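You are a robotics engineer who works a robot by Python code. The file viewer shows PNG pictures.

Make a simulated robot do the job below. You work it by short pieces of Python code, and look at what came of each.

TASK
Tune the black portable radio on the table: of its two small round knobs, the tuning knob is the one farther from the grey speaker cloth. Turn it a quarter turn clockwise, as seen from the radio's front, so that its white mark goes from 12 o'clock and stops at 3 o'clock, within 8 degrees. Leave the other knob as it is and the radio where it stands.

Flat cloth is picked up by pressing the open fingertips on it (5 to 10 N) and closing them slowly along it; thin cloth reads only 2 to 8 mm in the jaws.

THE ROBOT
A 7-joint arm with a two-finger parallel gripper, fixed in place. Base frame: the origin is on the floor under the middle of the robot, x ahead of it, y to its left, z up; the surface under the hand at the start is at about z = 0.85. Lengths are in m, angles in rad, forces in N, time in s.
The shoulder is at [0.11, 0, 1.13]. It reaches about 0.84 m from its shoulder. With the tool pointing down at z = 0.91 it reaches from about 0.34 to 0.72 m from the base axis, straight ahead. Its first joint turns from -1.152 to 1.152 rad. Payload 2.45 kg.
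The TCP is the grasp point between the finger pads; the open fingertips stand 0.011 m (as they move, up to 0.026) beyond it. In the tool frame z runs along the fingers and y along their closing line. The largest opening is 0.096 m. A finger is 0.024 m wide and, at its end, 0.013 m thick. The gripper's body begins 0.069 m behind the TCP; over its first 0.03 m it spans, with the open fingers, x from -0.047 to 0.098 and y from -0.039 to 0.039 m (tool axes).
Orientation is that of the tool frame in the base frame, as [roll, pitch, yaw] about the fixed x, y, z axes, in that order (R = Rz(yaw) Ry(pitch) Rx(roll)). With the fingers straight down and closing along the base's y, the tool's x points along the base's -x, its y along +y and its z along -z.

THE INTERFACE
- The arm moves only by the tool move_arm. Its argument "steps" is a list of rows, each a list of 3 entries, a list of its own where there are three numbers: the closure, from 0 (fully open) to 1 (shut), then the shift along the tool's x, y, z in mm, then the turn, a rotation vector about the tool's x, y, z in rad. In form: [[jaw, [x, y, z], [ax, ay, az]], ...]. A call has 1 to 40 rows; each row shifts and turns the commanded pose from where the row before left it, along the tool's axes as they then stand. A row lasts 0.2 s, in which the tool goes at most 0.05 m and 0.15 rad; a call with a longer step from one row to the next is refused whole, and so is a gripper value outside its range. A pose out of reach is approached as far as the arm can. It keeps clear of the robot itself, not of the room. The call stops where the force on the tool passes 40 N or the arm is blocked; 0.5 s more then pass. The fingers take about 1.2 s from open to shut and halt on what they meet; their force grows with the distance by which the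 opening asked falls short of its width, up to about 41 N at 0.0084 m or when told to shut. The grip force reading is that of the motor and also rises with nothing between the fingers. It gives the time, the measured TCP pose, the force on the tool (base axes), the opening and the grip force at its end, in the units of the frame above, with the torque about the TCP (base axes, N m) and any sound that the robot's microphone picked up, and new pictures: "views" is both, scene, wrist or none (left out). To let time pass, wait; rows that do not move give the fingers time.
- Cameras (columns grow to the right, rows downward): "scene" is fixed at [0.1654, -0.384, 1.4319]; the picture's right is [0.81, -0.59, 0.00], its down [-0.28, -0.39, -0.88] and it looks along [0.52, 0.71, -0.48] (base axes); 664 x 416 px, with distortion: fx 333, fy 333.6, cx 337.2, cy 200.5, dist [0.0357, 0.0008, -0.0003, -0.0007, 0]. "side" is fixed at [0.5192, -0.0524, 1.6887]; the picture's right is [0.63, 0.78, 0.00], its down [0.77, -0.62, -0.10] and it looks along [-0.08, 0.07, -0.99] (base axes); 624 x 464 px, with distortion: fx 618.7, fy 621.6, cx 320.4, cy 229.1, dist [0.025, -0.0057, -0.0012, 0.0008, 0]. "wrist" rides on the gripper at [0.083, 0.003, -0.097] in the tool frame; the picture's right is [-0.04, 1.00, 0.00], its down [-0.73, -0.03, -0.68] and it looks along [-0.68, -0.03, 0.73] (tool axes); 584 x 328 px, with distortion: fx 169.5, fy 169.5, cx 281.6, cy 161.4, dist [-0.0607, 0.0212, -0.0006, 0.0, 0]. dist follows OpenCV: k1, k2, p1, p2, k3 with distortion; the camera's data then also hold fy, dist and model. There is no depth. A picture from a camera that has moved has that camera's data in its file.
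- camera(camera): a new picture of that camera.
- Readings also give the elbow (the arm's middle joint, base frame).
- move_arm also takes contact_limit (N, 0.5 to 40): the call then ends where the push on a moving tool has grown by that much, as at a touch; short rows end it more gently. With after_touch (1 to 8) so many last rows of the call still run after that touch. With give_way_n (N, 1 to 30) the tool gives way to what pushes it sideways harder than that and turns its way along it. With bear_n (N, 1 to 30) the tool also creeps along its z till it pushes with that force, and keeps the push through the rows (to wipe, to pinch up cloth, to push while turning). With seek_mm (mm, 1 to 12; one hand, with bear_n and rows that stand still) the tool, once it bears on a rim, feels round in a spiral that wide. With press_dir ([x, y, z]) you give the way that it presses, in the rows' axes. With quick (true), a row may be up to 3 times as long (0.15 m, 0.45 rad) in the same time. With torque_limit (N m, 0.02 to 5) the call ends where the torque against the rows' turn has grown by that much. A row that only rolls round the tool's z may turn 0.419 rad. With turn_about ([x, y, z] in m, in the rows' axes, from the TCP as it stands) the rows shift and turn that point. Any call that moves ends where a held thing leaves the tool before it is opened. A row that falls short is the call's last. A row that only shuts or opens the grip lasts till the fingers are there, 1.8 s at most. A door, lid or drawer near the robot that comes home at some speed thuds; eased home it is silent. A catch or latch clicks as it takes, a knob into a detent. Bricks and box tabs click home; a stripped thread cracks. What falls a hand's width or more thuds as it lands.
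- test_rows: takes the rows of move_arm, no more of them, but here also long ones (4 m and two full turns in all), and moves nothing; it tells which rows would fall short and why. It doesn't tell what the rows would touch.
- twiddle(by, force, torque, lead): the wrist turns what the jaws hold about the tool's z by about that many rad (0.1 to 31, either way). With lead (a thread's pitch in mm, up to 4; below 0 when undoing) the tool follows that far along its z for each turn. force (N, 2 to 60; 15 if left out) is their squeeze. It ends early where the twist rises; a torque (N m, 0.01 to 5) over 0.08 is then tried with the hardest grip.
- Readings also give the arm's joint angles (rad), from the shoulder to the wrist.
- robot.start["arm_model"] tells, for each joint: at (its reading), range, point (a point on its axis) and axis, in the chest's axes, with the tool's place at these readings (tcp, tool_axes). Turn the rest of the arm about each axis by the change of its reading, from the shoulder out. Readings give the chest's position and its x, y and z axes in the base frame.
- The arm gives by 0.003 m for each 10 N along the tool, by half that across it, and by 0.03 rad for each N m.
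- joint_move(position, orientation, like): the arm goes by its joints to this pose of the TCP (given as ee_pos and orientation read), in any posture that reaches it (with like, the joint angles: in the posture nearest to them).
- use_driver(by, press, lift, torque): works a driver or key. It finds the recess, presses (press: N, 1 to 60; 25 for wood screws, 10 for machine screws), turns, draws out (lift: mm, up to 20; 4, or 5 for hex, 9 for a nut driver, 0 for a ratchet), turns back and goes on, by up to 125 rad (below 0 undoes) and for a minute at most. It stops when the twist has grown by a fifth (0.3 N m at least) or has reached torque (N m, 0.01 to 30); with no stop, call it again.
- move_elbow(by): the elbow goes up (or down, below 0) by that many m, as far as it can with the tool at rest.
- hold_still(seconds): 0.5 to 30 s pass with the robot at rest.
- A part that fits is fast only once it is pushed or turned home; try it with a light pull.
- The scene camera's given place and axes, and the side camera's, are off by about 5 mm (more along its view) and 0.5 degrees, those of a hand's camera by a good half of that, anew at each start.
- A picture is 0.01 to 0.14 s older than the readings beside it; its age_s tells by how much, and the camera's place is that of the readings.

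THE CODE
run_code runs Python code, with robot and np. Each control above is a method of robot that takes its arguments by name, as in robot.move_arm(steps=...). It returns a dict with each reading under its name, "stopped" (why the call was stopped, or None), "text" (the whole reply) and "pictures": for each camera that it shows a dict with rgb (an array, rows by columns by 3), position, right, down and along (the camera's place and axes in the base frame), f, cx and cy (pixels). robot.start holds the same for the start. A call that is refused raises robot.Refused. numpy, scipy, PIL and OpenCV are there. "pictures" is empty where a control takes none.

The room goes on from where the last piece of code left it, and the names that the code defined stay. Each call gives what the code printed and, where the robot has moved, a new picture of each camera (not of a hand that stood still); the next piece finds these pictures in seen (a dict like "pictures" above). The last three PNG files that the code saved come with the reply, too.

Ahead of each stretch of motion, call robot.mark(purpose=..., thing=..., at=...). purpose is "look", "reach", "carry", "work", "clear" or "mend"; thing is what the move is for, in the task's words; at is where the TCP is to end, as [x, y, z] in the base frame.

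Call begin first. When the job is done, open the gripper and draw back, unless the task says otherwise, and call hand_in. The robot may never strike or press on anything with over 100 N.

Request:
begin()

```text
The code runs in /workdir/runs/start0.
clock: 0.0
ee_pos: [0.461, 0.0295, 1.0605]
orientation: [3.141, 0.0, 3.141]
ft_force: [0.2, 0.6, -0.4]
moment: [-0.03, 0.0, 0.01]
width: 0.0962
gripper_force: 0.0
joint angles: [-0.096, 0.23, -0.012, 2.0, 0.003, 0.911, 0.08]
elbow: [0.2082, 0.0096, 1.4387]
chest position: [0.11, 0.0001, 1.1302]
chest axes: [[1.0, 0.0, 0.0], [0.0, 1.0, 0.0], [0.0, 0.0, 1.0]]
at 0 s; pictures: scene, wrist, side
```

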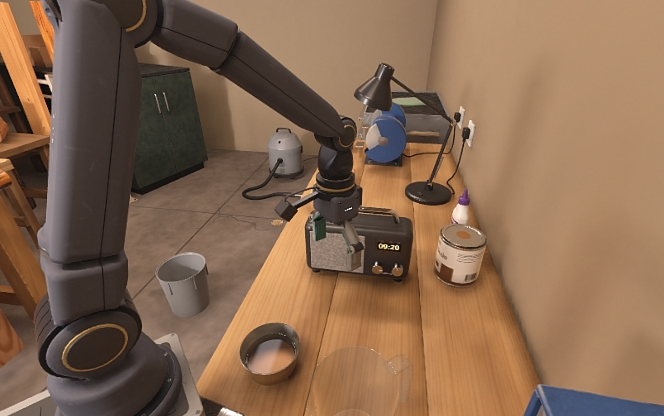

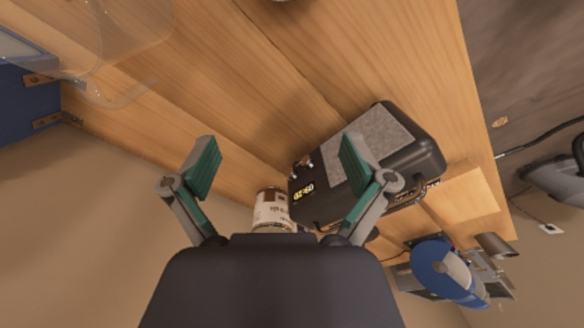

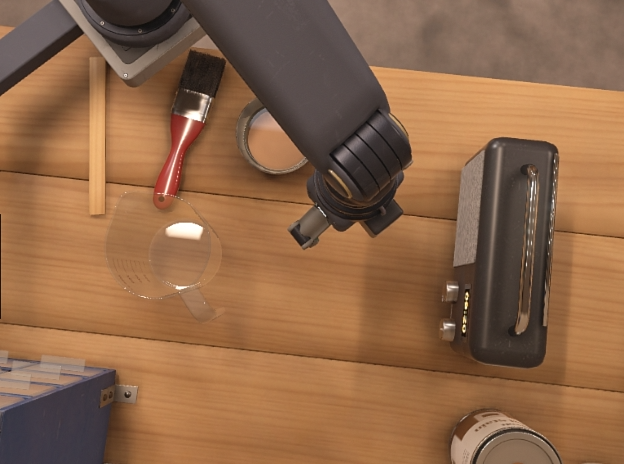

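```python
from PIL import Image
import cv2
P=robot.start['pictures']
for k,v in P.items():
    print(k,{a:b for a,b in v.items() if a!='rgb'})
print({k:v for k,v in robot.start.items() if k not in('pictures',)})
def crop(p,box,s,name):
    im=Image.fromarray(p['rgb']).crop(box); im=im.resize((im.width*s,im.height*s),Image.BICUBIC); im.save(name)
crop(P['scene'],(295,195,425,295),8,'a.png')
crop(P['side'],(420,125,580,385),4,'b.png')
crop(P['wrist'],(270,90,460,240),6,'c.png')
```

```text
scene {'position': array([ 0.1654, -0.384 ,  1.4319]), 'right': array([ 0.8079, -0.5893,  0.    ]), 'down': array([-0.2833, -0.3884, -0.8768]), 'along': array([ 0.5168,  0.7084, -0.4808]), 'f': 333.0, 'cx': 337.2, 'cy': 200.5, 'fy': 333.6, 'dist': array([ 0.0357,  0.0008, -0.0003, -0.0007,  0.    ]), 'model': 'radial', 'age_s': 0.05}
wrist {'position': array([0.3776, 0.0335, 1.1583]), 'right': array([ 4.110e-02,  9.992e-01, -5.000e-04]), 'down': array([ 0.7336, -0.0299,  0.679 ]), 'along': array([ 0.6783, -0.0283, -0.7341]), 'f': 169.5, 'cx': 281.6, 'cy': 161.4, 'fy': 169.5, 'dist': array([-0.0607,  0.0212, -0.0006,  0.    ,  0.    ]), 'model': 'radial', 'age_s': 0.05}
side {'position': array([ 0.5192, -0.0524,  1.6887]), 'right': array([0.6277, 0.7785, 0.    ]), 'down': array([ 0.7742, -0.6242, -0.1044]), 'along': array([-0.0812,  0.0655, -0.9945]), 'f': 618.7, 'cx': 320.4, 'cy': 229.1, 'fy': 621.6, 'dist': array([ 0.025 , -0.0057, -0.0012,  0.0008,  0.    ]), 'model': 'radial', 'age_s': 0.037}
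{'stopped': None, 'text': 'clock: 0.0\nee_pos: [0.461, 0.0295, 1.0605]\norientation: [3.141, 0.0, 3.141]\nft_force: [0.2, 0.6, -0.4]\nmoment: [-0.03, 0.0, 0.01]\nwidth: 0.0962\ngripper_force: 0.0\njoint angles: [-0.096, 0.23, -0.012, 2.0, 0.003, 0.911, 0.08]\nelbow: [0.2082, 0.0096, 1.4387]\nchest position: [0.11, 0.0001, 1.1302]\nchest axes: [[1.0, 0.0, 0.0], [0.0, 1.0, 0.0], [0.0, 0.0, 1.0]]', 'clock': 0.0, 'ee_pos': [0.461, 0.0295, 1.0605], 'orientation': [3.141, 0.0, 3.141], 'ft_force': [0.2, 0.6, -0.4], 'moment': [-0.03, 0.0, 0.01], 'width': 0.0962, 'gripper_force': 0.0, 'joint angles': [-0.096, 0.23, -0.012, 2.0, 0.003, 0.911, 0.08], 'elbow': [0.2082, 0.0096, 1.4387], 'chest position': [0.11, 0.0001, 1.1302], 'chest axes': [[1.0, 0.0, 0.0], [0.0, 1.0, 0.0], [0.0, 0.0, 1.0]], 'arm_model': {'at': [-0.09547, 0.23056, -0.01292, 1.99997, 0.00367, 0.91106, 0.08063], 'range': [[-1.11701, 1.11701], [-1.46608, 2.05949], [-2.56563, 2.56563], [0.03491, 2.56563], [-2.86234, 2.86234], [-2.00713, 2.00713], [-3.00197, 3.00197]], 'point': [[0.0, 0.0, -0.116], [0.0, 0.0, 0.0], [0.022, 0.0021, 0.0942], [0.1003, 0.0092, 0.3075], [0.1923, 0.0168, 0.2711], [0.3517, 0.0297, 0.1471], [0.3517, 0.0297, 0.0821]], 'axis': [[0.0, 0.0, -1.0], [-0.0953, 0.9954, 0.0], [0.2275, 0.0218, 0.9735], [-0.0828, 0.9966, -0.0029], [0.7876, 0.0636, -0.6129], [-0.0805, 0.9968, 0.0], [0.0, 0.0, -1.0]], 'slides': [False, False, False, False, False, False, False], 'tcp': [0.3517, 0.0297, -0.0695], 'tool_axes': [[-1.0, 0.0, 0.0], [0.0, 1.0, 0.0], [0.0, 0.0, -1.0]]}}
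at 0 s; pictures: a.png, b.png, c.png
```

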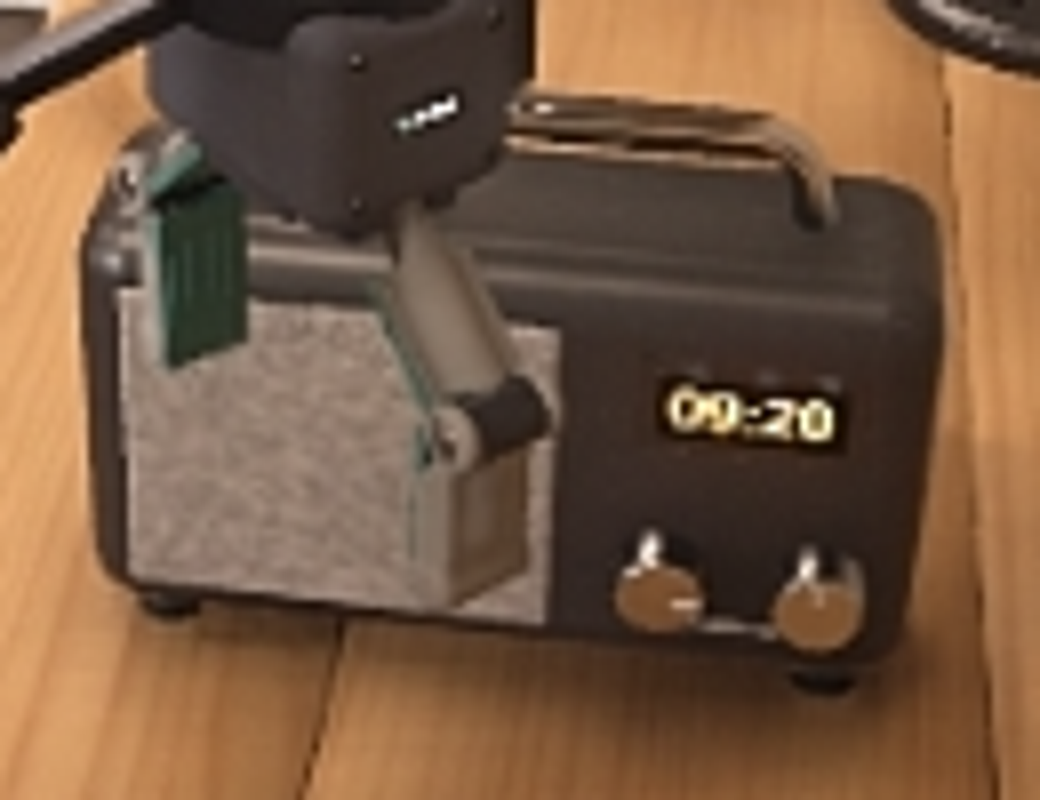

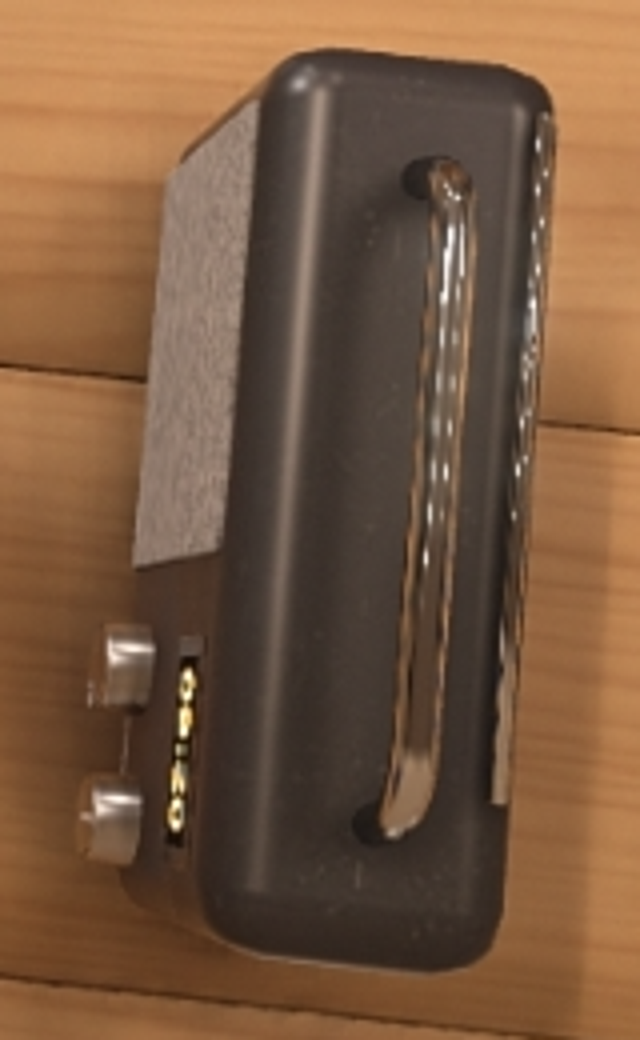

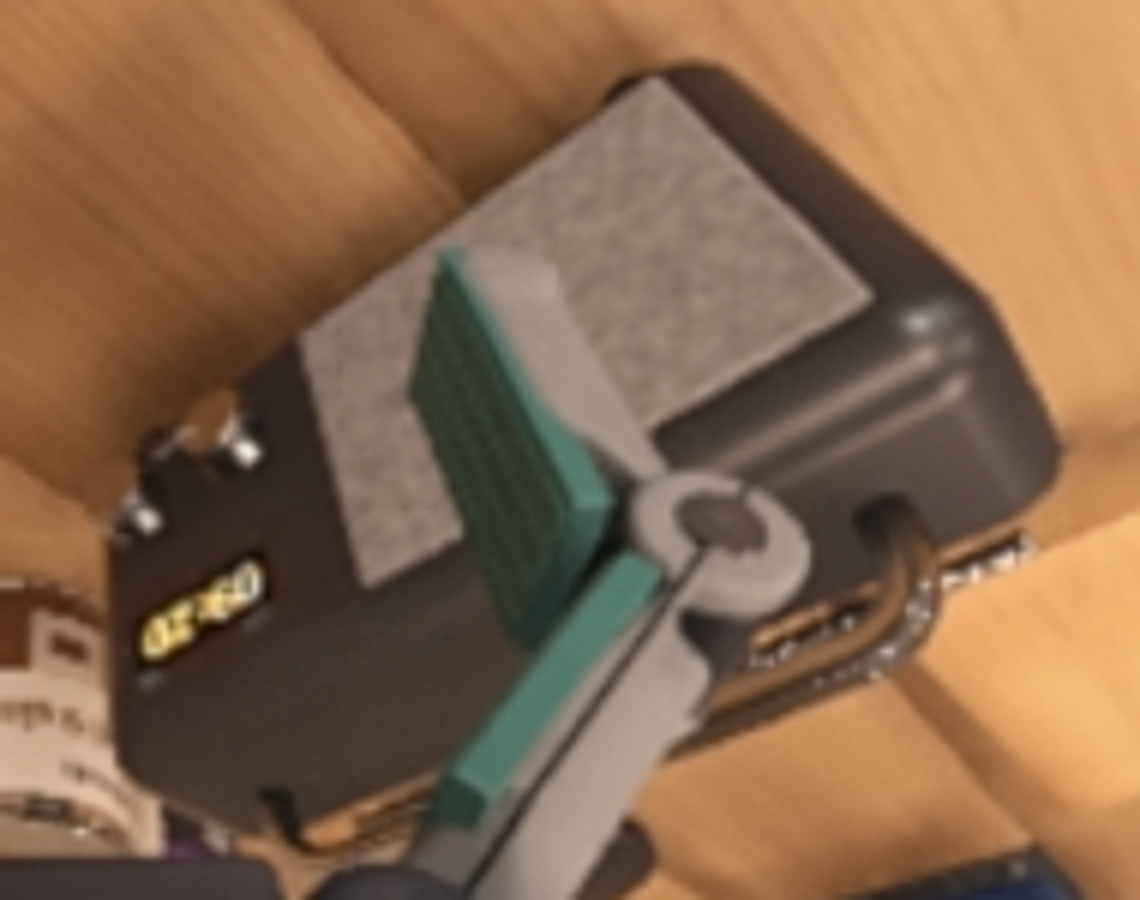

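```python
from scipy.spatial.transform import Rotation as Rot
np.set_printoptions(precision=4,suppress=True)
def K(p): return np.array([[p['f'],0,p['cx']],[0,p.get('fy',p['f']),p['cy']],[0,0,1.]])
def Rc(p): return np.array([p['right'],p['down'],p['along']])
def ray(p,uv):
    x=cv2.undistortPoints(np.array([[uv]],float),K(p),np.array(p['dist'],float))[0,0]
    d=Rc(p).T@np.array([x[0],x[1],1]); return np.array(p['position']),d/np.linalg.norm(d)
def proj(p,X):
    X=np.atleast_2d(X); c=(X-np.array(p['position']))@Rc(p).T
    return cv2.projectPoints(c,np.zeros(3),np.zeros(3),K(p),np.array(p['dist'],float))[0][:,0]
def tri(obs):
    A=np.zeros((3,3));b=np.zeros(3)
    for p,uv in obs:
        o,d=ray(p,uv);M=np.eye(3)-np.outer(d,d);A+=M;b+=M@o
    X=np.linalg.solve(A,b)
    return X,[np.round(proj(p,X)[0]-uv,1) for p,uv in obs]
def onz(p,uv,z):
    o,d=ray(p,uv);return o+d*(z-o[2])/d[2]
A=lambda x,y:(P['scene'],(295+(x+.5)/8-.5,195+(y+.5)/8-.5))
B=lambda x,y:(P['side'],(420+(x+.5)/4-.5,125+(y+.5)/4-.5))
C=lambda x,y:(P['wrist'],(270+(x+.5)/6-.5,90+(y+.5)/6-.5))
pts={'tune':[A(817,612),B(85,820),C(105,485)],'other':[A(658,598),B(96,668),C(207,422)],
'clothTL':[A(120,289),B(260,97),C(873,294)],'clothTR':[A(561,328),B(220,550),C(366,587)],
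'clothBR':[A(545,624),B(134,568),C(301,337)],'clothBL':[A(131,575),B(170,172),C(655,75)],
'disp':[A(750,413),B(182,750),C(203,610)]}
for k,o in pts.items(): print(k,*tri(o), tri(o[:2])[0])
crop(P['scene'],(365,255,410,287),20,'a.png')
crop(P['side'],(432,272,482,350),12,'b.png')
```

```text
tune [0.6493 0.0364 0.8952] [array([-0.2,  0.1]), array([-1.3,  1.1]), array([0.9, 0.2])] [0.6503 0.038  0.894 ]
other [0.6159 0.0707 0.8957] [array([-0.2, -0.6]), array([-0.3,  1.2]), array([ 0.1, -0.7])] [0.6161 0.0715 0.8934]
clothTL [0.5089 0.2022 0.9789] [array([-0.3, -0.5]), array([0.3, 0.2]), array([-1.1, -0.5])] [0.509  0.2021 0.9777]
clothTR [0.6024 0.1061 0.9807] [array([-0.4, -0.6]), array([-0.4,  1.6]), array([ 0.1, -0.8])] [0.6027 0.107  0.9785]
clothBR [0.6022 0.1063 0.8672] [array([-0.2, -0.5]), array([-0. ,  1.1]), array([-0. , -0.6])] [0.6022 0.1069 0.8655]
clothBL [0.5079 0.2018 0.868 ] [array([-0.2, -0.2]), array([0.2, 0.4]), array([-0.3, -0.2])] [0.5079 0.2016 0.8677]
disp [0.6424 0.065  0.9568] [array([-0.3, -0.6]), array([-0.5,  1.5]), array([ 0.2, -0.6])] [0.6429 0.066  0.9544]
at 0 s; pictures: a.png, b.png
```

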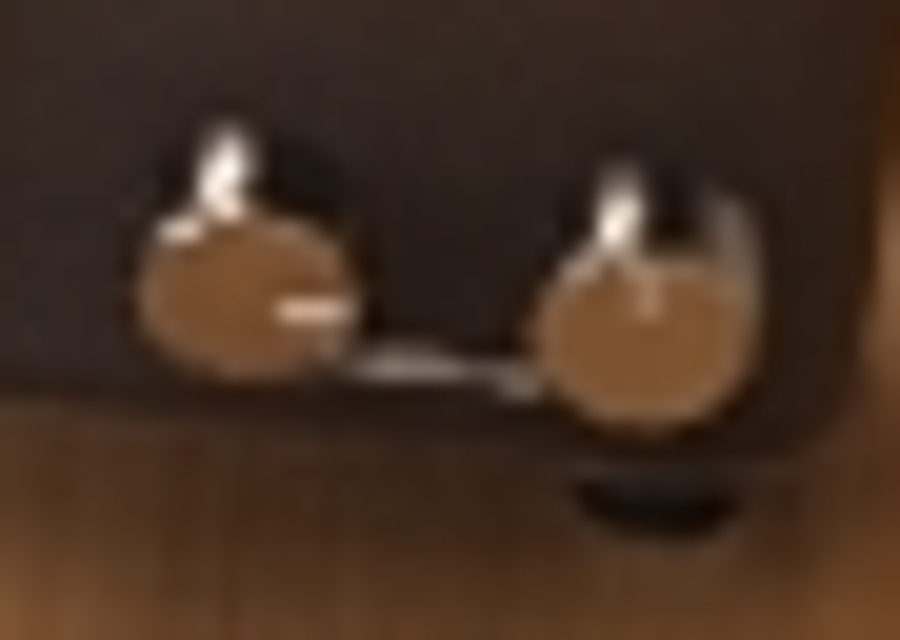

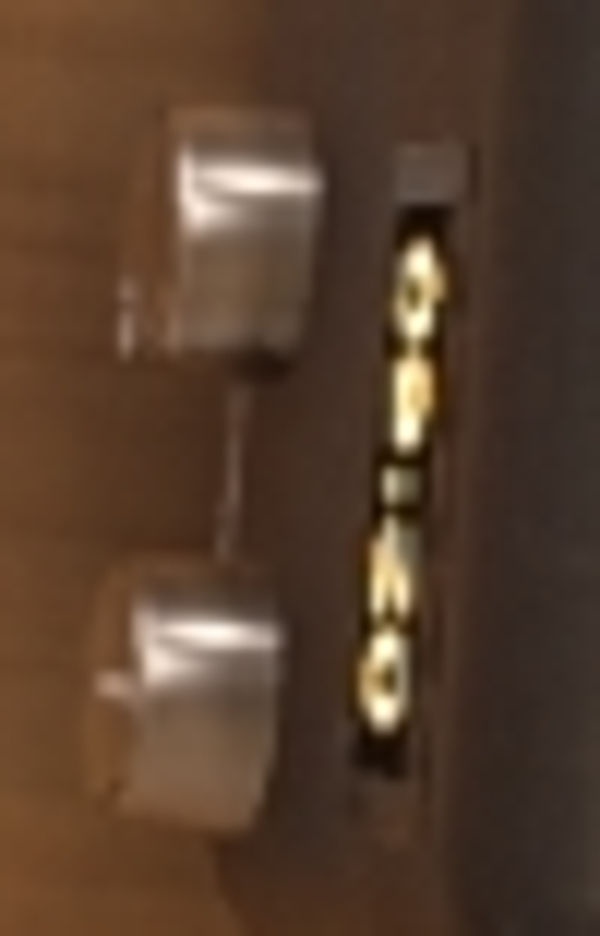

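```python
crop(P['scene'],(230,310,430,416),5,'a.png')
crop(P['side'],(90,85,330,335),4,'b.png')
am=robot.start['arm_model']; ch=np.array(robot.start['chest position'])
q0=np.array(am['at']); rng=np.array(am['range']); pt=np.array(am['point']); ax=np.array(am['axis']); ax/=np.linalg.norm(ax,axis=1)[:,None]
def fk(q):
    R=np.eye(3);t=np.zeros(3);js=[]
    for i in range(7):
        js.append(R@pt[i]+t+ch)
        Ri=Rot.from_rotvec(ax[i]*(q[i]-q0[i])).as_matrix(); ti=pt[i]-Ri@pt[i]
        t=R@ti+t;R=R@Ri
    return R@np.array(am['tcp'])+t+ch,R@np.array(am['tool_axes']).T,np.array(js)
from scipy.optimize import least_squares
def ik(p,R,qi):
    def f(q):
        a,b,_=fk(q);return np.r_[(a-p)*10,Rot.from_matrix(b@R.T).as_rotvec()*2,(q-qi)*0.01]
    r=least_squares(f,np.clip(qi,rng[:,0]+1e-3,rng[:,1]-1e-3),bounds=(rng[:,0],rng[:,1]));return r.x,np.linalg.norm(r.fun[:6])
n=np.array([0.714,0.700,0]);n/=np.linalg.norm(n);up=np.array([0,0,1.]);u=np.cross(n,up)
Kf=np.array([0.6493,0.0364,0.8952])
def tool(alpha,phi):
    z=n*np.cos(alpha)-up*np.sin(alpha);x=up*np.cos(alpha)+n*np.sin(alpha)
    R=np.c_[x,np.cross(z,x),z]
    return Rot.from_rotvec(n*phi).as_matrix()@R
for seed in ([0,0.5,0,2,-1.8,1.2,0],[0,0.5,0,2,1.8,1.2,0]):
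  q=np.array(seed,float)
  for ph in (-45,-22,0,22,45):
    R=tool(np.radians(28),np.radians(ph));p=Kf+n*0.007-R[:,2]*0.025
    q,e=ik(p,R,q);print(ph,q,round(e,4),fk(q)[2][[3,5]].ravel())
```

```text
-45 [-0.9406  2.0595 -1.3081  2.0304 -2.8623  1.566   0.7259] 0.1402 [ 0.2975  0.2115  0.9725  0.4394 -0.0512  0.9588]
-22 [-0.8342  2.0595 -1.3367  1.9671 -2.8623  1.7294  1.0797] 0.4043 [ 0.3192  0.1906  0.9732  0.4509 -0.0773  0.9566]
0 [-0.7001  2.0595 -1.3986  1.8557 -2.8623  1.8995  1.4572] 0.5578 [ 0.3437  0.1611  0.9747  0.4734 -0.1076  0.957 ]
22 [-0.5592  2.0595 -1.4937  1.6811 -2.8623  2.0071  1.8624] 0.5782 [ 0.3652  0.1271  0.977   0.5102 -0.1336  0.9591]
45 [-0.4032  2.0595 -1.6059  1.4101 -2.8623  2.0071  2.2576] 0.5377 [ 0.3832  0.0864  0.9798  0.5619 -0.1517  0.9535]
-45 [-0.0234  1.0511 -0.1929  2.0367  2.5983  1.2613 -0.6619] 0.0001 [ 0.4034  0.0016  1.2666  0.4458 -0.0508  0.9754]
-22 [ 0.0753  0.9905 -0.1609  1.9579  2.291   1.077  -0.1642] 0.0001 [ 0.3935 -0.0258  1.284   0.4722 -0.0777  1.0004]
0 [ 0.1414  1.0052 -0.161   1.8221  1.9672  1.0528  0.3952] 0.0001 [ 0.3934 -0.0448  1.2798  0.502  -0.108   1.0086]
22 [ 0.1877  1.0811 -0.1764  1.6474  1.7266  1.1701  0.9165] 0.0001 [ 0.4012 -0.0602  1.2577  0.5317 -0.1384  1.0004]
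45 [ 0.2422  1.203  -0.1669  1.4451  1.5937  1.3484  1.3758] 0.0001 [ 0.4105 -0.0789  1.2205  0.5581 -0.1653  0.9754]
at 0 s; pictures: a.png, b.png
```

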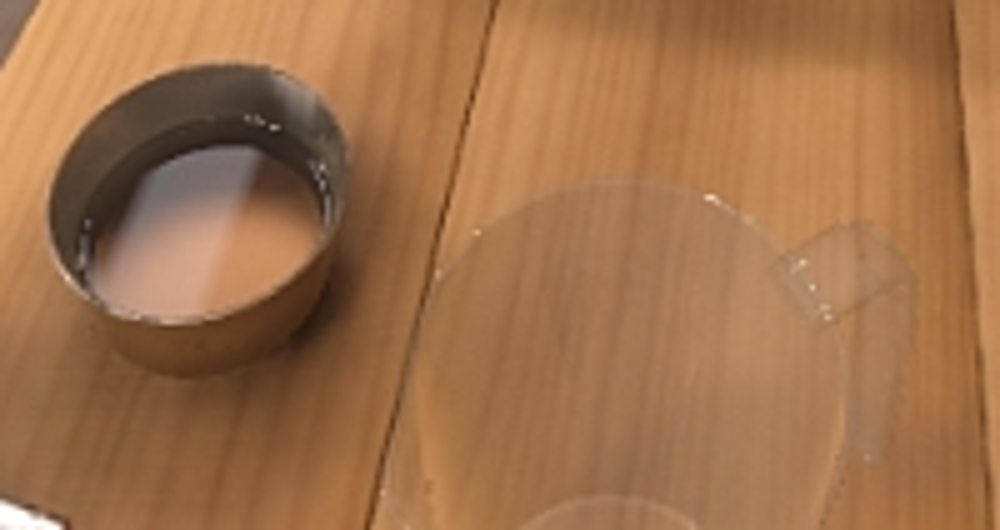

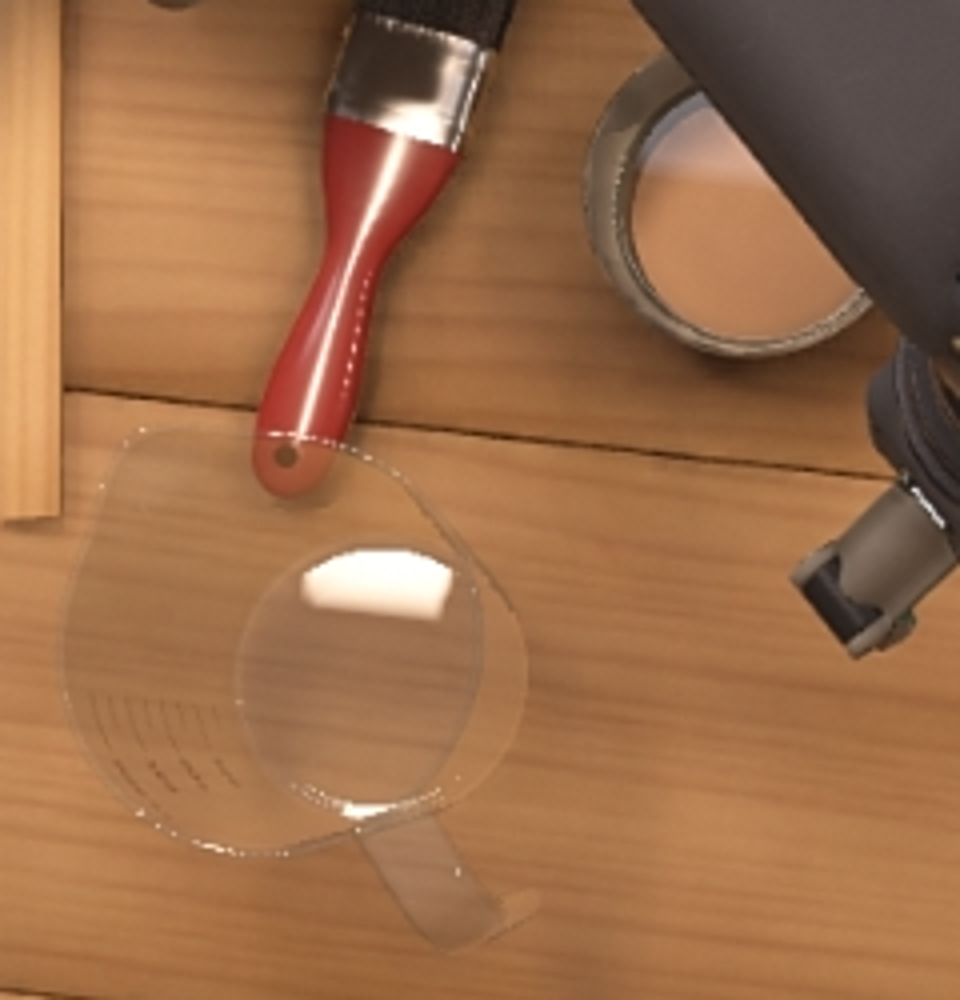

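```python
A=lambda x,y:(P['scene'],(230+(x+.5)/5-.5,310+(y+.5)/5-.5))
B=lambda x,y:(P['side'],(90+(x+.5)/4-.5,85+(y+.5)/4-.5))
print('handle root a',tri([A(778,260),B(432,812)]))
print('handle root b',tri([A(822,328),B(357,835)]))
print('handle end',tri([A(885,250),B(470,930)]))
def circ(X):
    X=np.array(X)[:,:2];s=np.linalg.lstsq(np.c_[2*X,np.ones(len(X))],(X**2).sum(1),rcond=None)[0];return np.r_[s[:2],np.sqrt(s[2]+s[0]**2+s[1]**2)]
for z in (0.95,0.97,0.99,1.01,1.03):
    print(z,circ([onz(*A(*a),z) for a in [(438,273),(477,232),(620,180),(712,198),(845,380),(420,400)]]),circ([onz(*B(*a),z) for a in [(66,690),(140,813),(235,852),(482,640),(400,475),(305,437)]]))
for z in (0.88,0.9,0.92,0.94):
    print(z,circ([onz(*A(*a),z) for a in [(48,215),(230,63),(350,170),(160,323),(290,275)]]),circ([onz(*B(*a),z) for a in [(585,200),(660,55),(740,358),(860,315),(625,300)]]))
def pose(r): return np.array(r['ee_pos']),Rot.from_euler('xyz',r['orientation']).as_matrix()
def rows_from(p,R,poses,jaws):
    out=[]
    for (p2,R2),j in zip(poses,jaws):
        out.append([float(j),(R.T@(p2-p)*1000).tolist(),Rot.from_matrix(R.T@R2).as_rotvec().tolist()]);p,R=p2,R2
    return out
p0,R0=pose(robot.start)
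al=np.radians(30)
Rg=tool(al,np.radians(-45));pg=Kf+n*0.007-Rg[:,2]*0.025
print(Rot.from_matrix(R0.T@Rg).as_rotvec(),Rot.from_matrix(R0.T@Rg).magnitude())
ps=[(pg-Rg[:,2]*0.05,Rg),(pg,Rg)]
for ph in (-22,0,22,45):
    R=tool(al,np.radians(ph));ps.append((Kf+n*0.007-R[:,2]*0.025,R))
print(robot.test_rows(steps=rows_from(p0,R0,ps,[0.5]*6))['text'])
```

```text
handle root a (array([ 0.423 , -0.158 ,  0.9659]), [array([0.6, 0.1]), array([ 0.1, -0.7])])
handle root b (array([ 0.4162, -0.1805,  0.9669]), [array([-0.9, -0.2]), array([-0.2,  1.2])])
handle end (array([ 0.4563, -0.1715,  0.9589]), [array([0.4, 0. ]), array([ 0.1, -0.4])])
0.95 [ 0.3713 -0.1479  0.064 ] [ 0.352  -0.1675  0.0626]
0.97 [ 0.3627 -0.1577  0.0613] [ 0.3565 -0.1644  0.0609]
0.99 [ 0.3542 -0.1675  0.0587] [ 0.361  -0.1613  0.0592]
1.01 [ 0.3456 -0.1773  0.056 ] [ 0.3656 -0.1582  0.0575]
1.03 [ 0.3371 -0.1871  0.0534] [ 0.3701 -0.1551  0.0558]
0.88 [0.3143 0.0388 0.0562] [0.3167 0.0371 0.0556]
0.9 [0.3089 0.0234 0.0542] [0.3217 0.0349 0.0543]
0.92 [0.3035 0.0081 0.0521] [0.3267 0.0327 0.0529]
0.94 [ 0.2981 -0.0072  0.0501] [0.3317 0.0305 0.0515]
[-1.3488 -0.3225  1.6301] 2.140232878494294
every row is in reach
at 0 s; pictures: scene, wrist, side
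```

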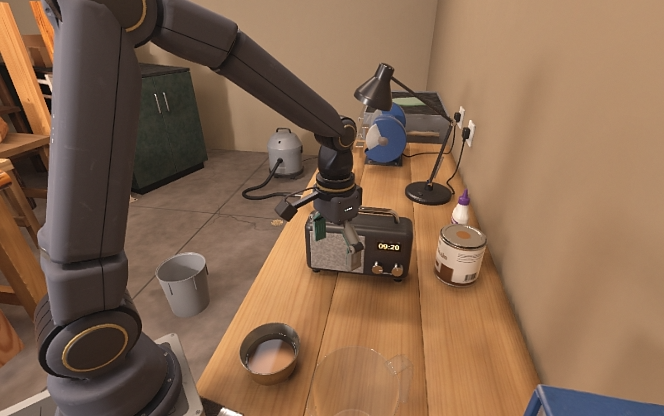

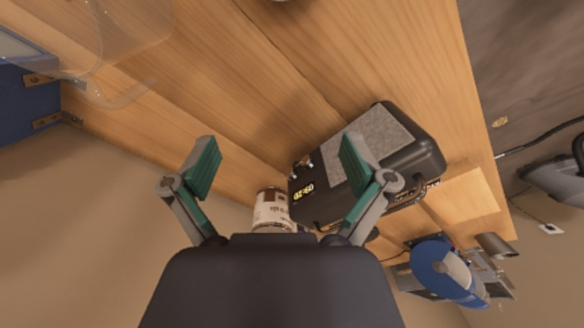

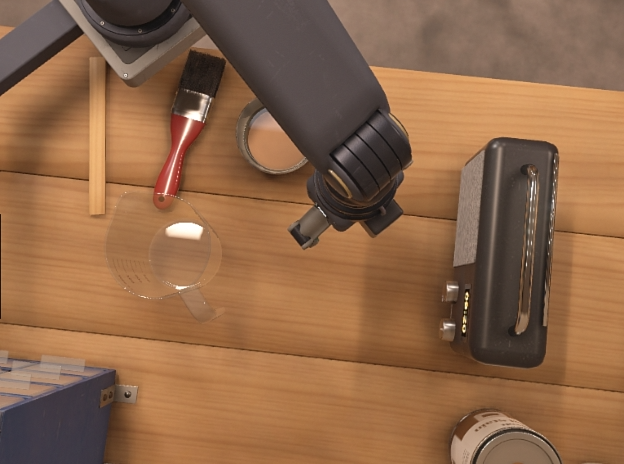

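```python
al=np.radians(30)
def grasp(ph,tipz=0.025,x0=0.0045,d0=0.008):
    R=tool(al,np.radians(ph));return Kf+n*d0-R@np.array([x0,0,tipz]),R
pg,Rg=grasp(-45)
ppre=pg-Rg[:,2]*0.032+up*0.008
G=[[x,y,z] for x in(-.047,0,.05,.098) for y in(-.039,0,.039) for z in(-.069,-.1,-.12)]+[[x,y,z] for x in(-.012,.012) for y in(-.05,.05) for z in(.025,-.03)]
G=np.array(G)
jug=np.array([[.358+.06*np.cos(a),-.163+.06*np.sin(a),z] for a in np.linspace(0,6.28,40) for z in(.98,.95)]+[[x,y,z] for x in(.42,.44,.463) for y in(-.158,-.185) for z in (.965,.93)])
def clear(p,R,q):
    W=G@R.T+p;L=np.c_[(W-Kf)@u,(W-Kf)@n,W[:,2]]
    lo=np.array([-.23,.015,.85]);hi=np.array([.035,.11,1.03])
    dr=np.linalg.norm(np.maximum(0,np.maximum(lo-L,L-hi)),axis=1).min()
    js=fk(q)[2];S=np.r_[np.linspace(js[4],js[5],12),np.linspace(js[5],p,12)]
    return np.array([dr,W[:,2].min()-.85,np.linalg.norm(S[:,None]-jug[None],axis=2).min()])
N=20;rv=Rot.from_matrix(R0.T@Rg).as_rotvec()
w=np.minimum(1,np.minimum(np.arange(1,N+1)/3,np.arange(N,0,-1)/4));ss=np.cumsum(w)/w.sum()
path=[];q=q0.copy()
ctrl=np.array([0.53,-0.01,1.01])
for s in ss:
    R=R0@Rot.from_rotvec(rv*s).as_matrix();p=(1-s)**2*p0+2*s*(1-s)*ctrl+s*s*ppre
    q,e=ik(p,R,q);path.append((p,R));print(round(s,2),p,np.round(q,2),round(e,3),clear(p,R,q))
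for ph in(-45,-30,-15,0,15,30,45):
    p,R=grasp(ph);q,e=ik(p,R,q);print(ph,p,np.round(q,2),round(e,3),clear(p,R,q))
rows=rows_from(p0,R0,path,[0.57]*N)
print(max(np.linalg.norm(r[2]) for r in rows))
print(robot.test_rows(steps=rows_from(p0,R0,path+[grasp(a) for a in range(-45,56,10)],[0.57]*40))['text'])
```

```text
0.02 [0.4636 0.028  1.0586] [-0.08  0.23 -0.02  2.    0.04  0.9   0.07] 0.0 [0.1086 0.1822 0.1768]
0.06 [0.4689 0.0252 1.0546] [-0.04  0.25 -0.02  2.01  0.11  0.87  0.05] 0.0 [0.1042 0.1756 0.1753]
0.11 [0.4769 0.0214 1.0484] [ 0.01  0.27 -0.02  2.01  0.21  0.83  0.01] 0.0 [0.0978 0.1657 0.1735]
0.17 [0.4849 0.0179 1.042 ] [ 0.07  0.29 -0.01  2.02  0.33  0.79 -0.03] 0.0 [0.0918 0.1558 0.1725]
0.23 [0.4929 0.015  1.0354] [ 0.13  0.31 -0.    2.03  0.45  0.76 -0.07] 0.0 [0.0862 0.1459 0.1725]
0.29 [0.501  0.0125 1.0285] [ 0.19  0.34  0.02  2.04  0.57  0.72 -0.13] 0.0 [0.081  0.1362 0.1726]
0.34 [0.5091 0.0104 1.0213] [ 0.25  0.37  0.05  2.06  0.71  0.69 -0.19] 0.0 [0.0761 0.1261 0.1707]
0.4 [0.5173 0.0087 1.0139] [ 0.31  0.4   0.08  2.07  0.85  0.66 -0.26] 0.0 [0.0717 0.1161 0.1671]
0.46 [0.5255 0.0076 1.0062] [ 0.37  0.44  0.12  2.09  1.01  0.63 -0.34] 0.0 [0.0677 0.1061 0.1617]
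0.51 [0.5338 0.0068 0.9983] [ 0.43  0.48  0.17  2.11  1.17  0.61 -0.43] 0.0 [0.0633 0.0962 0.1545]
0.57 [0.5421 0.0065 0.9901] [ 0.48  0.53  0.2   2.13  1.36  0.6  -0.55] 0.0 [0.0581 0.0865 0.1452]
0.63 [0.5505 0.0066 0.9816] [ 0.51  0.58  0.23  2.15  1.56  0.61 -0.67] 0.0 [0.0533 0.0769 0.1341]
0.69 [0.5589 0.0072 0.973 ] [ 0.52  0.63  0.23  2.16  1.75  0.64 -0.79] 0.0 [0.049  0.0675 0.1214]
0.74 [0.5674 0.0082 0.964 ] [ 0.51  0.69  0.23  2.18  1.93  0.7  -0.88] 0.0 [0.0451 0.0583 0.1074]
0.8 [0.5759 0.0097 0.9548] [ 0.5   0.75  0.23  2.19  2.1   0.77 -0.96] 0.0 [0.0415 0.0493 0.0925]
0.86 [0.5844 0.0116 0.9453] [ 0.49  0.81  0.24  2.19  2.24  0.85 -1.01] 0.0 [0.0382 0.0404 0.0773]
0.91 [0.593  0.0139 0.9356] [ 0.47  0.88  0.25  2.18  2.37  0.93 -1.04] 0.0 [0.0352 0.0318 0.0649]
0.96 [0.5995 0.016  0.9282] [ 0.46  0.93  0.27  2.18  2.46  1.   -1.05] 0.0 [0.0331 0.0254 0.0611]
0.99 [0.6038 0.0175 0.9231] [ 0.45  0.97  0.28  2.17  2.52  1.04 -1.06] 0.0 [0.0317 0.0211 0.062 ]
1.0 [0.606  0.0183 0.9206] [ 0.45  0.99  0.29  2.16  2.55  1.06 -1.06] 0.0 [0.031  0.0191 0.0636]
-45 [0.6337 0.0296 0.9013] [ 0.4   1.06  0.29  2.04  2.58  1.02 -1.06] 0.0 [ 0.0032 -0.0003  0.0826]
-30 [0.6349 0.0283 0.9027] [ 0.51  1.04  0.38  2.    2.42  0.8  -0.76] 0.0 [0.0032 0.0078 0.085 ]
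-15 [0.6364 0.0269 0.9035] [ 0.63  1.06  0.49  1.92  2.14  0.59 -0.37] 0.0 [0.0032 0.0185 0.0875]
0 [0.6379 0.0253 0.9038] [0.63 1.07 0.47 1.82 1.74 0.57 0.24] 0.0 [0.0032 0.0309 0.0812]
15 [0.6395 0.0237 0.9035] [0.57 1.08 0.37 1.7  1.46 0.71 0.77] 0.0 [0.0032 0.0185 0.0815]
30 [0.641  0.0222 0.9027] [0.53 1.13 0.29 1.57 1.31 0.89 1.15] 0.0 [0.0032 0.0078 0.0873]
45 [0.6422 0.0209 0.9013] [0.52 1.21 0.26 1.43 1.23 1.06 1.45] 0.0 [ 0.0032 -0.0003  0.0911]
0.12229902162824557
every row is in reach
at 0 s; pictures: scene, wrist, side
```

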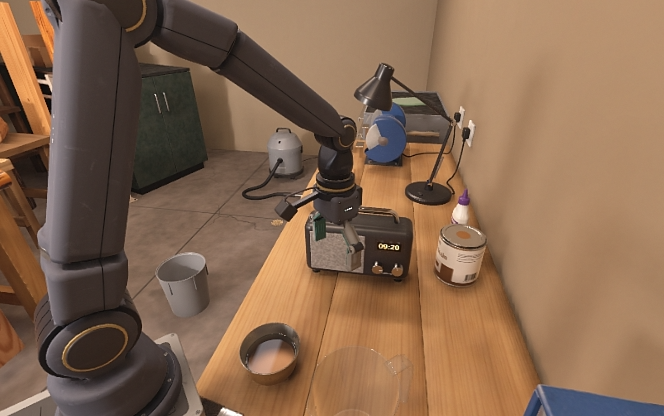

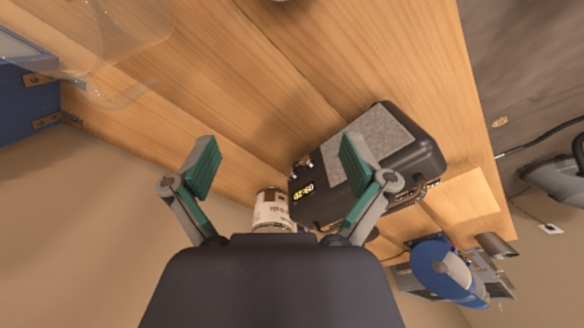

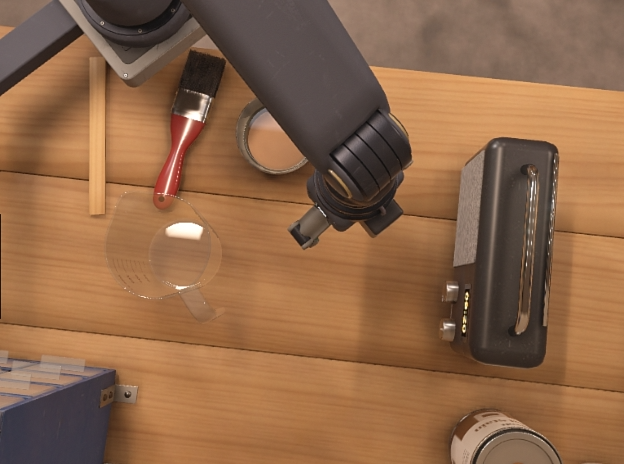

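```python
ppre=pg-Rg[:,2]*0.028+up*0.014
ctrl=np.array([0.545,0.0,1.01])
path=[];q=q0.copy();cl=[]
for s in ss:
    R=R0@Rot.from_rotvec(rv*s).as_matrix();p=(1-s)**2*p0+2*s*(1-s)*ctrl+s*s*ppre
    q,e=ik(p,R,q);path.append((p,R));cl.append(clear(p,R,q))
print(np.min(cl,0))
assert np.min(cl,0)[2]>0.065 and np.min(cl,0)[0]>0.02
robot.mark(purpose='reach',thing='tuning knob',at=ppre.tolist())
r=robot.move_arm(steps=rows_from(p0,R0,path,np.minimum(0.57,0.57*np.arange(1,N+1)/8)),views='both')
cp,cR=path[-1]
print(r['text'],cp,Rot.from_matrix(cR).as_euler('xyz'))
W1=r['pictures']['wrist'];r1=r
crop(W1,(180,60,400,240),5,'a.png')
S1=robot.camera(camera='side')['pictures']['side']
crop(S1,(340,230,500,380),6,'b.png')
```

```text
[0.0275 0.0236 0.0667]
clock: 4.5
ee_pos: [0.6104, 0.0206, 0.9254]
orientation: [2.033, -0.66, 1.658]
ft_force: [-0.8, -0.1, -0.4]
moment: [0.01, -0.01, 0.03]
width: 0.0408
gripper_force: 0.1
joint angles: [0.487, 0.983, 0.34, 2.159, 2.564, 1.021, -1.093]
elbow: [0.3662, -0.1214, 1.2891]
joints allow a turn about the tool's z of: [5.061, -2.967]
chest position: [0.11, 0.0001, 1.1302]
chest axes: [[1.0, 0.0, 0.0], [0.0, 1.0, 0.0], [0.0, 0.0, 1.0]] [0.6094 0.0197 0.9252] [ 2.0344 -0.6591  1.6616]
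at 4 s; pictures: scene, wrist, side, a.png, b.png
```

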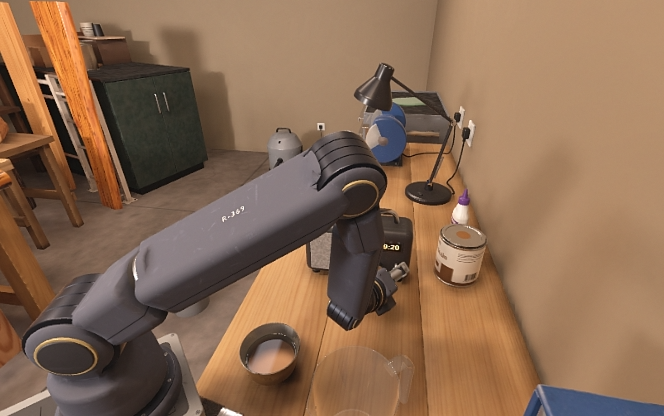

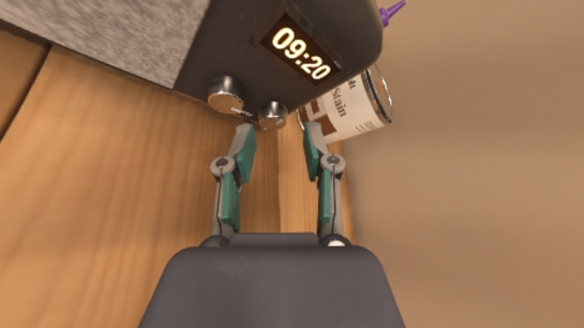

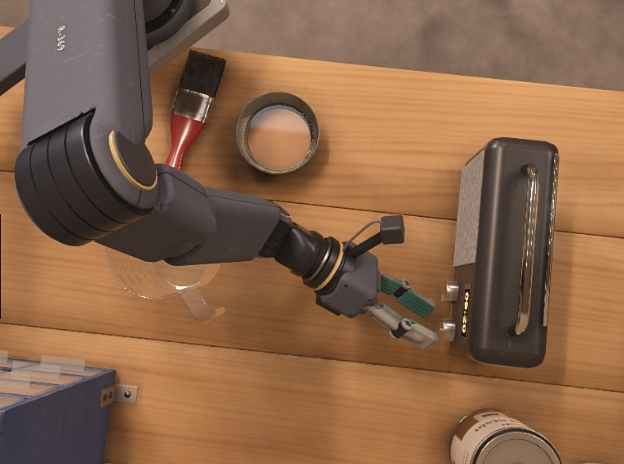

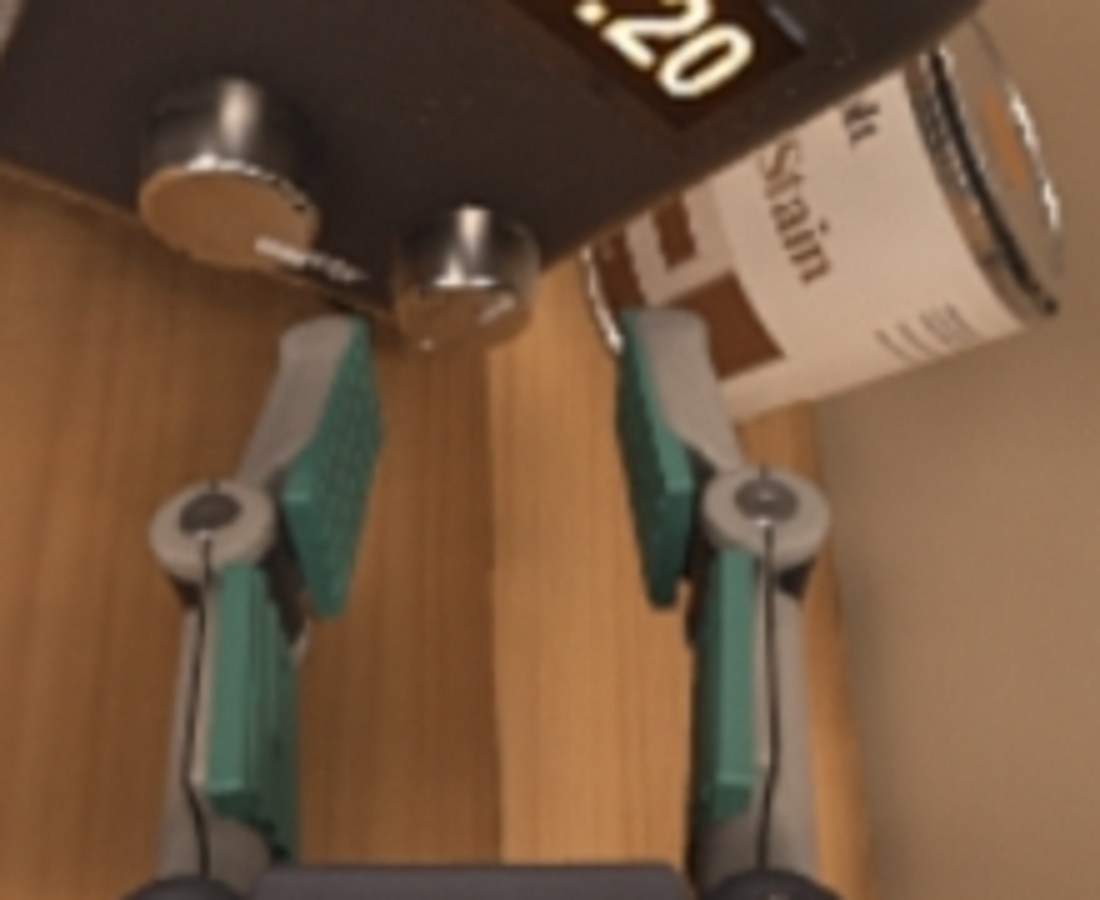

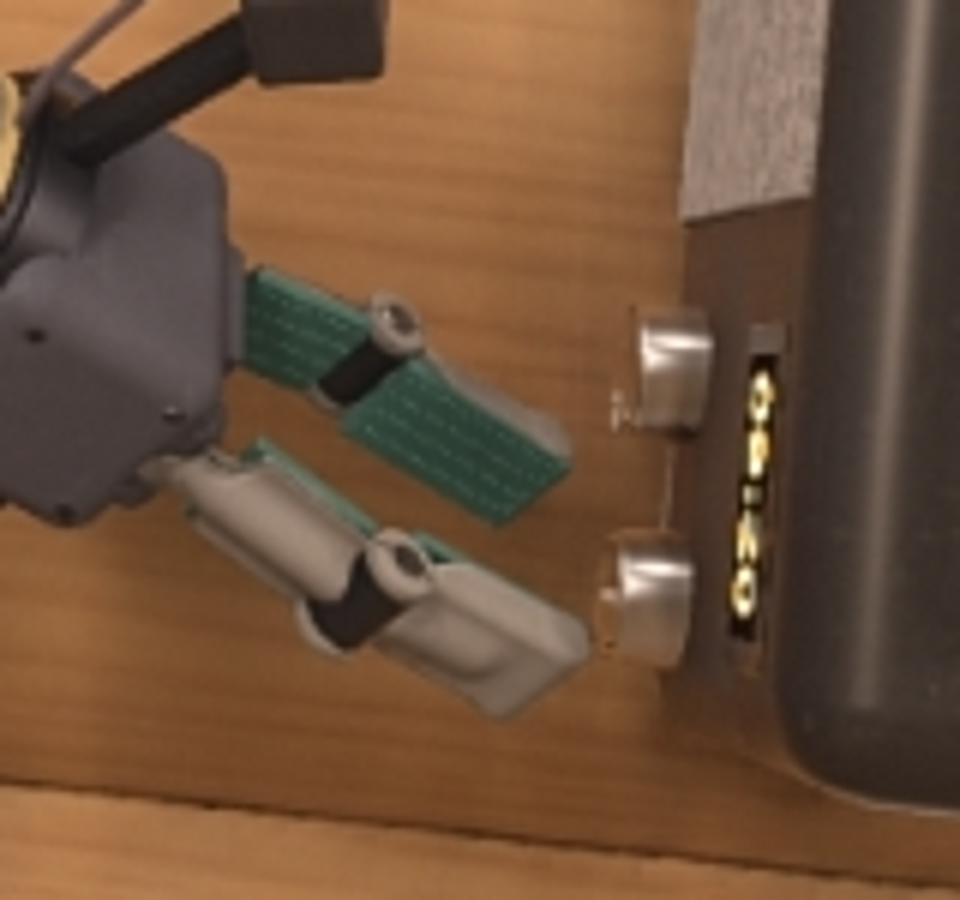

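```python
def avg(cam,k=6):
    ps=[robot.camera(camera=cam)['pictures'][cam] for _ in range(k)]
    p=dict(ps[-1]);p['rgb']=np.mean([x['rgb'] for x in ps],0).round().astype(np.uint8);return p
W1=avg('wrist',3);S1=avg('side',3)
def show(p,box,s,name,curves=(),g=0.75):
    im=(255*(p['rgb']/255.)**g).astype(np.uint8)[box[1]:box[3],box[0]:box[2]]
    im=cv2.resize(im,None,fx=s,fy=s,interpolation=cv2.INTER_CUBIC)
    for X in curves:
        for a in (proj(p,X)-box[:2]+.5)*s-.5: cv2.circle(im,(int(round(a[0])),int(round(a[1]))),1,(0,255,255),-1)
    Image.fromarray(im).save(name)
show(W1,(200,68,340,190),8,'a.png')
show(S1,(385,272,475,355),12,'b.png')
show(W1,(150,0,360,135),5,'c.png')
```

```text
at 4 s; pictures: a.png, b.png, c.png
```

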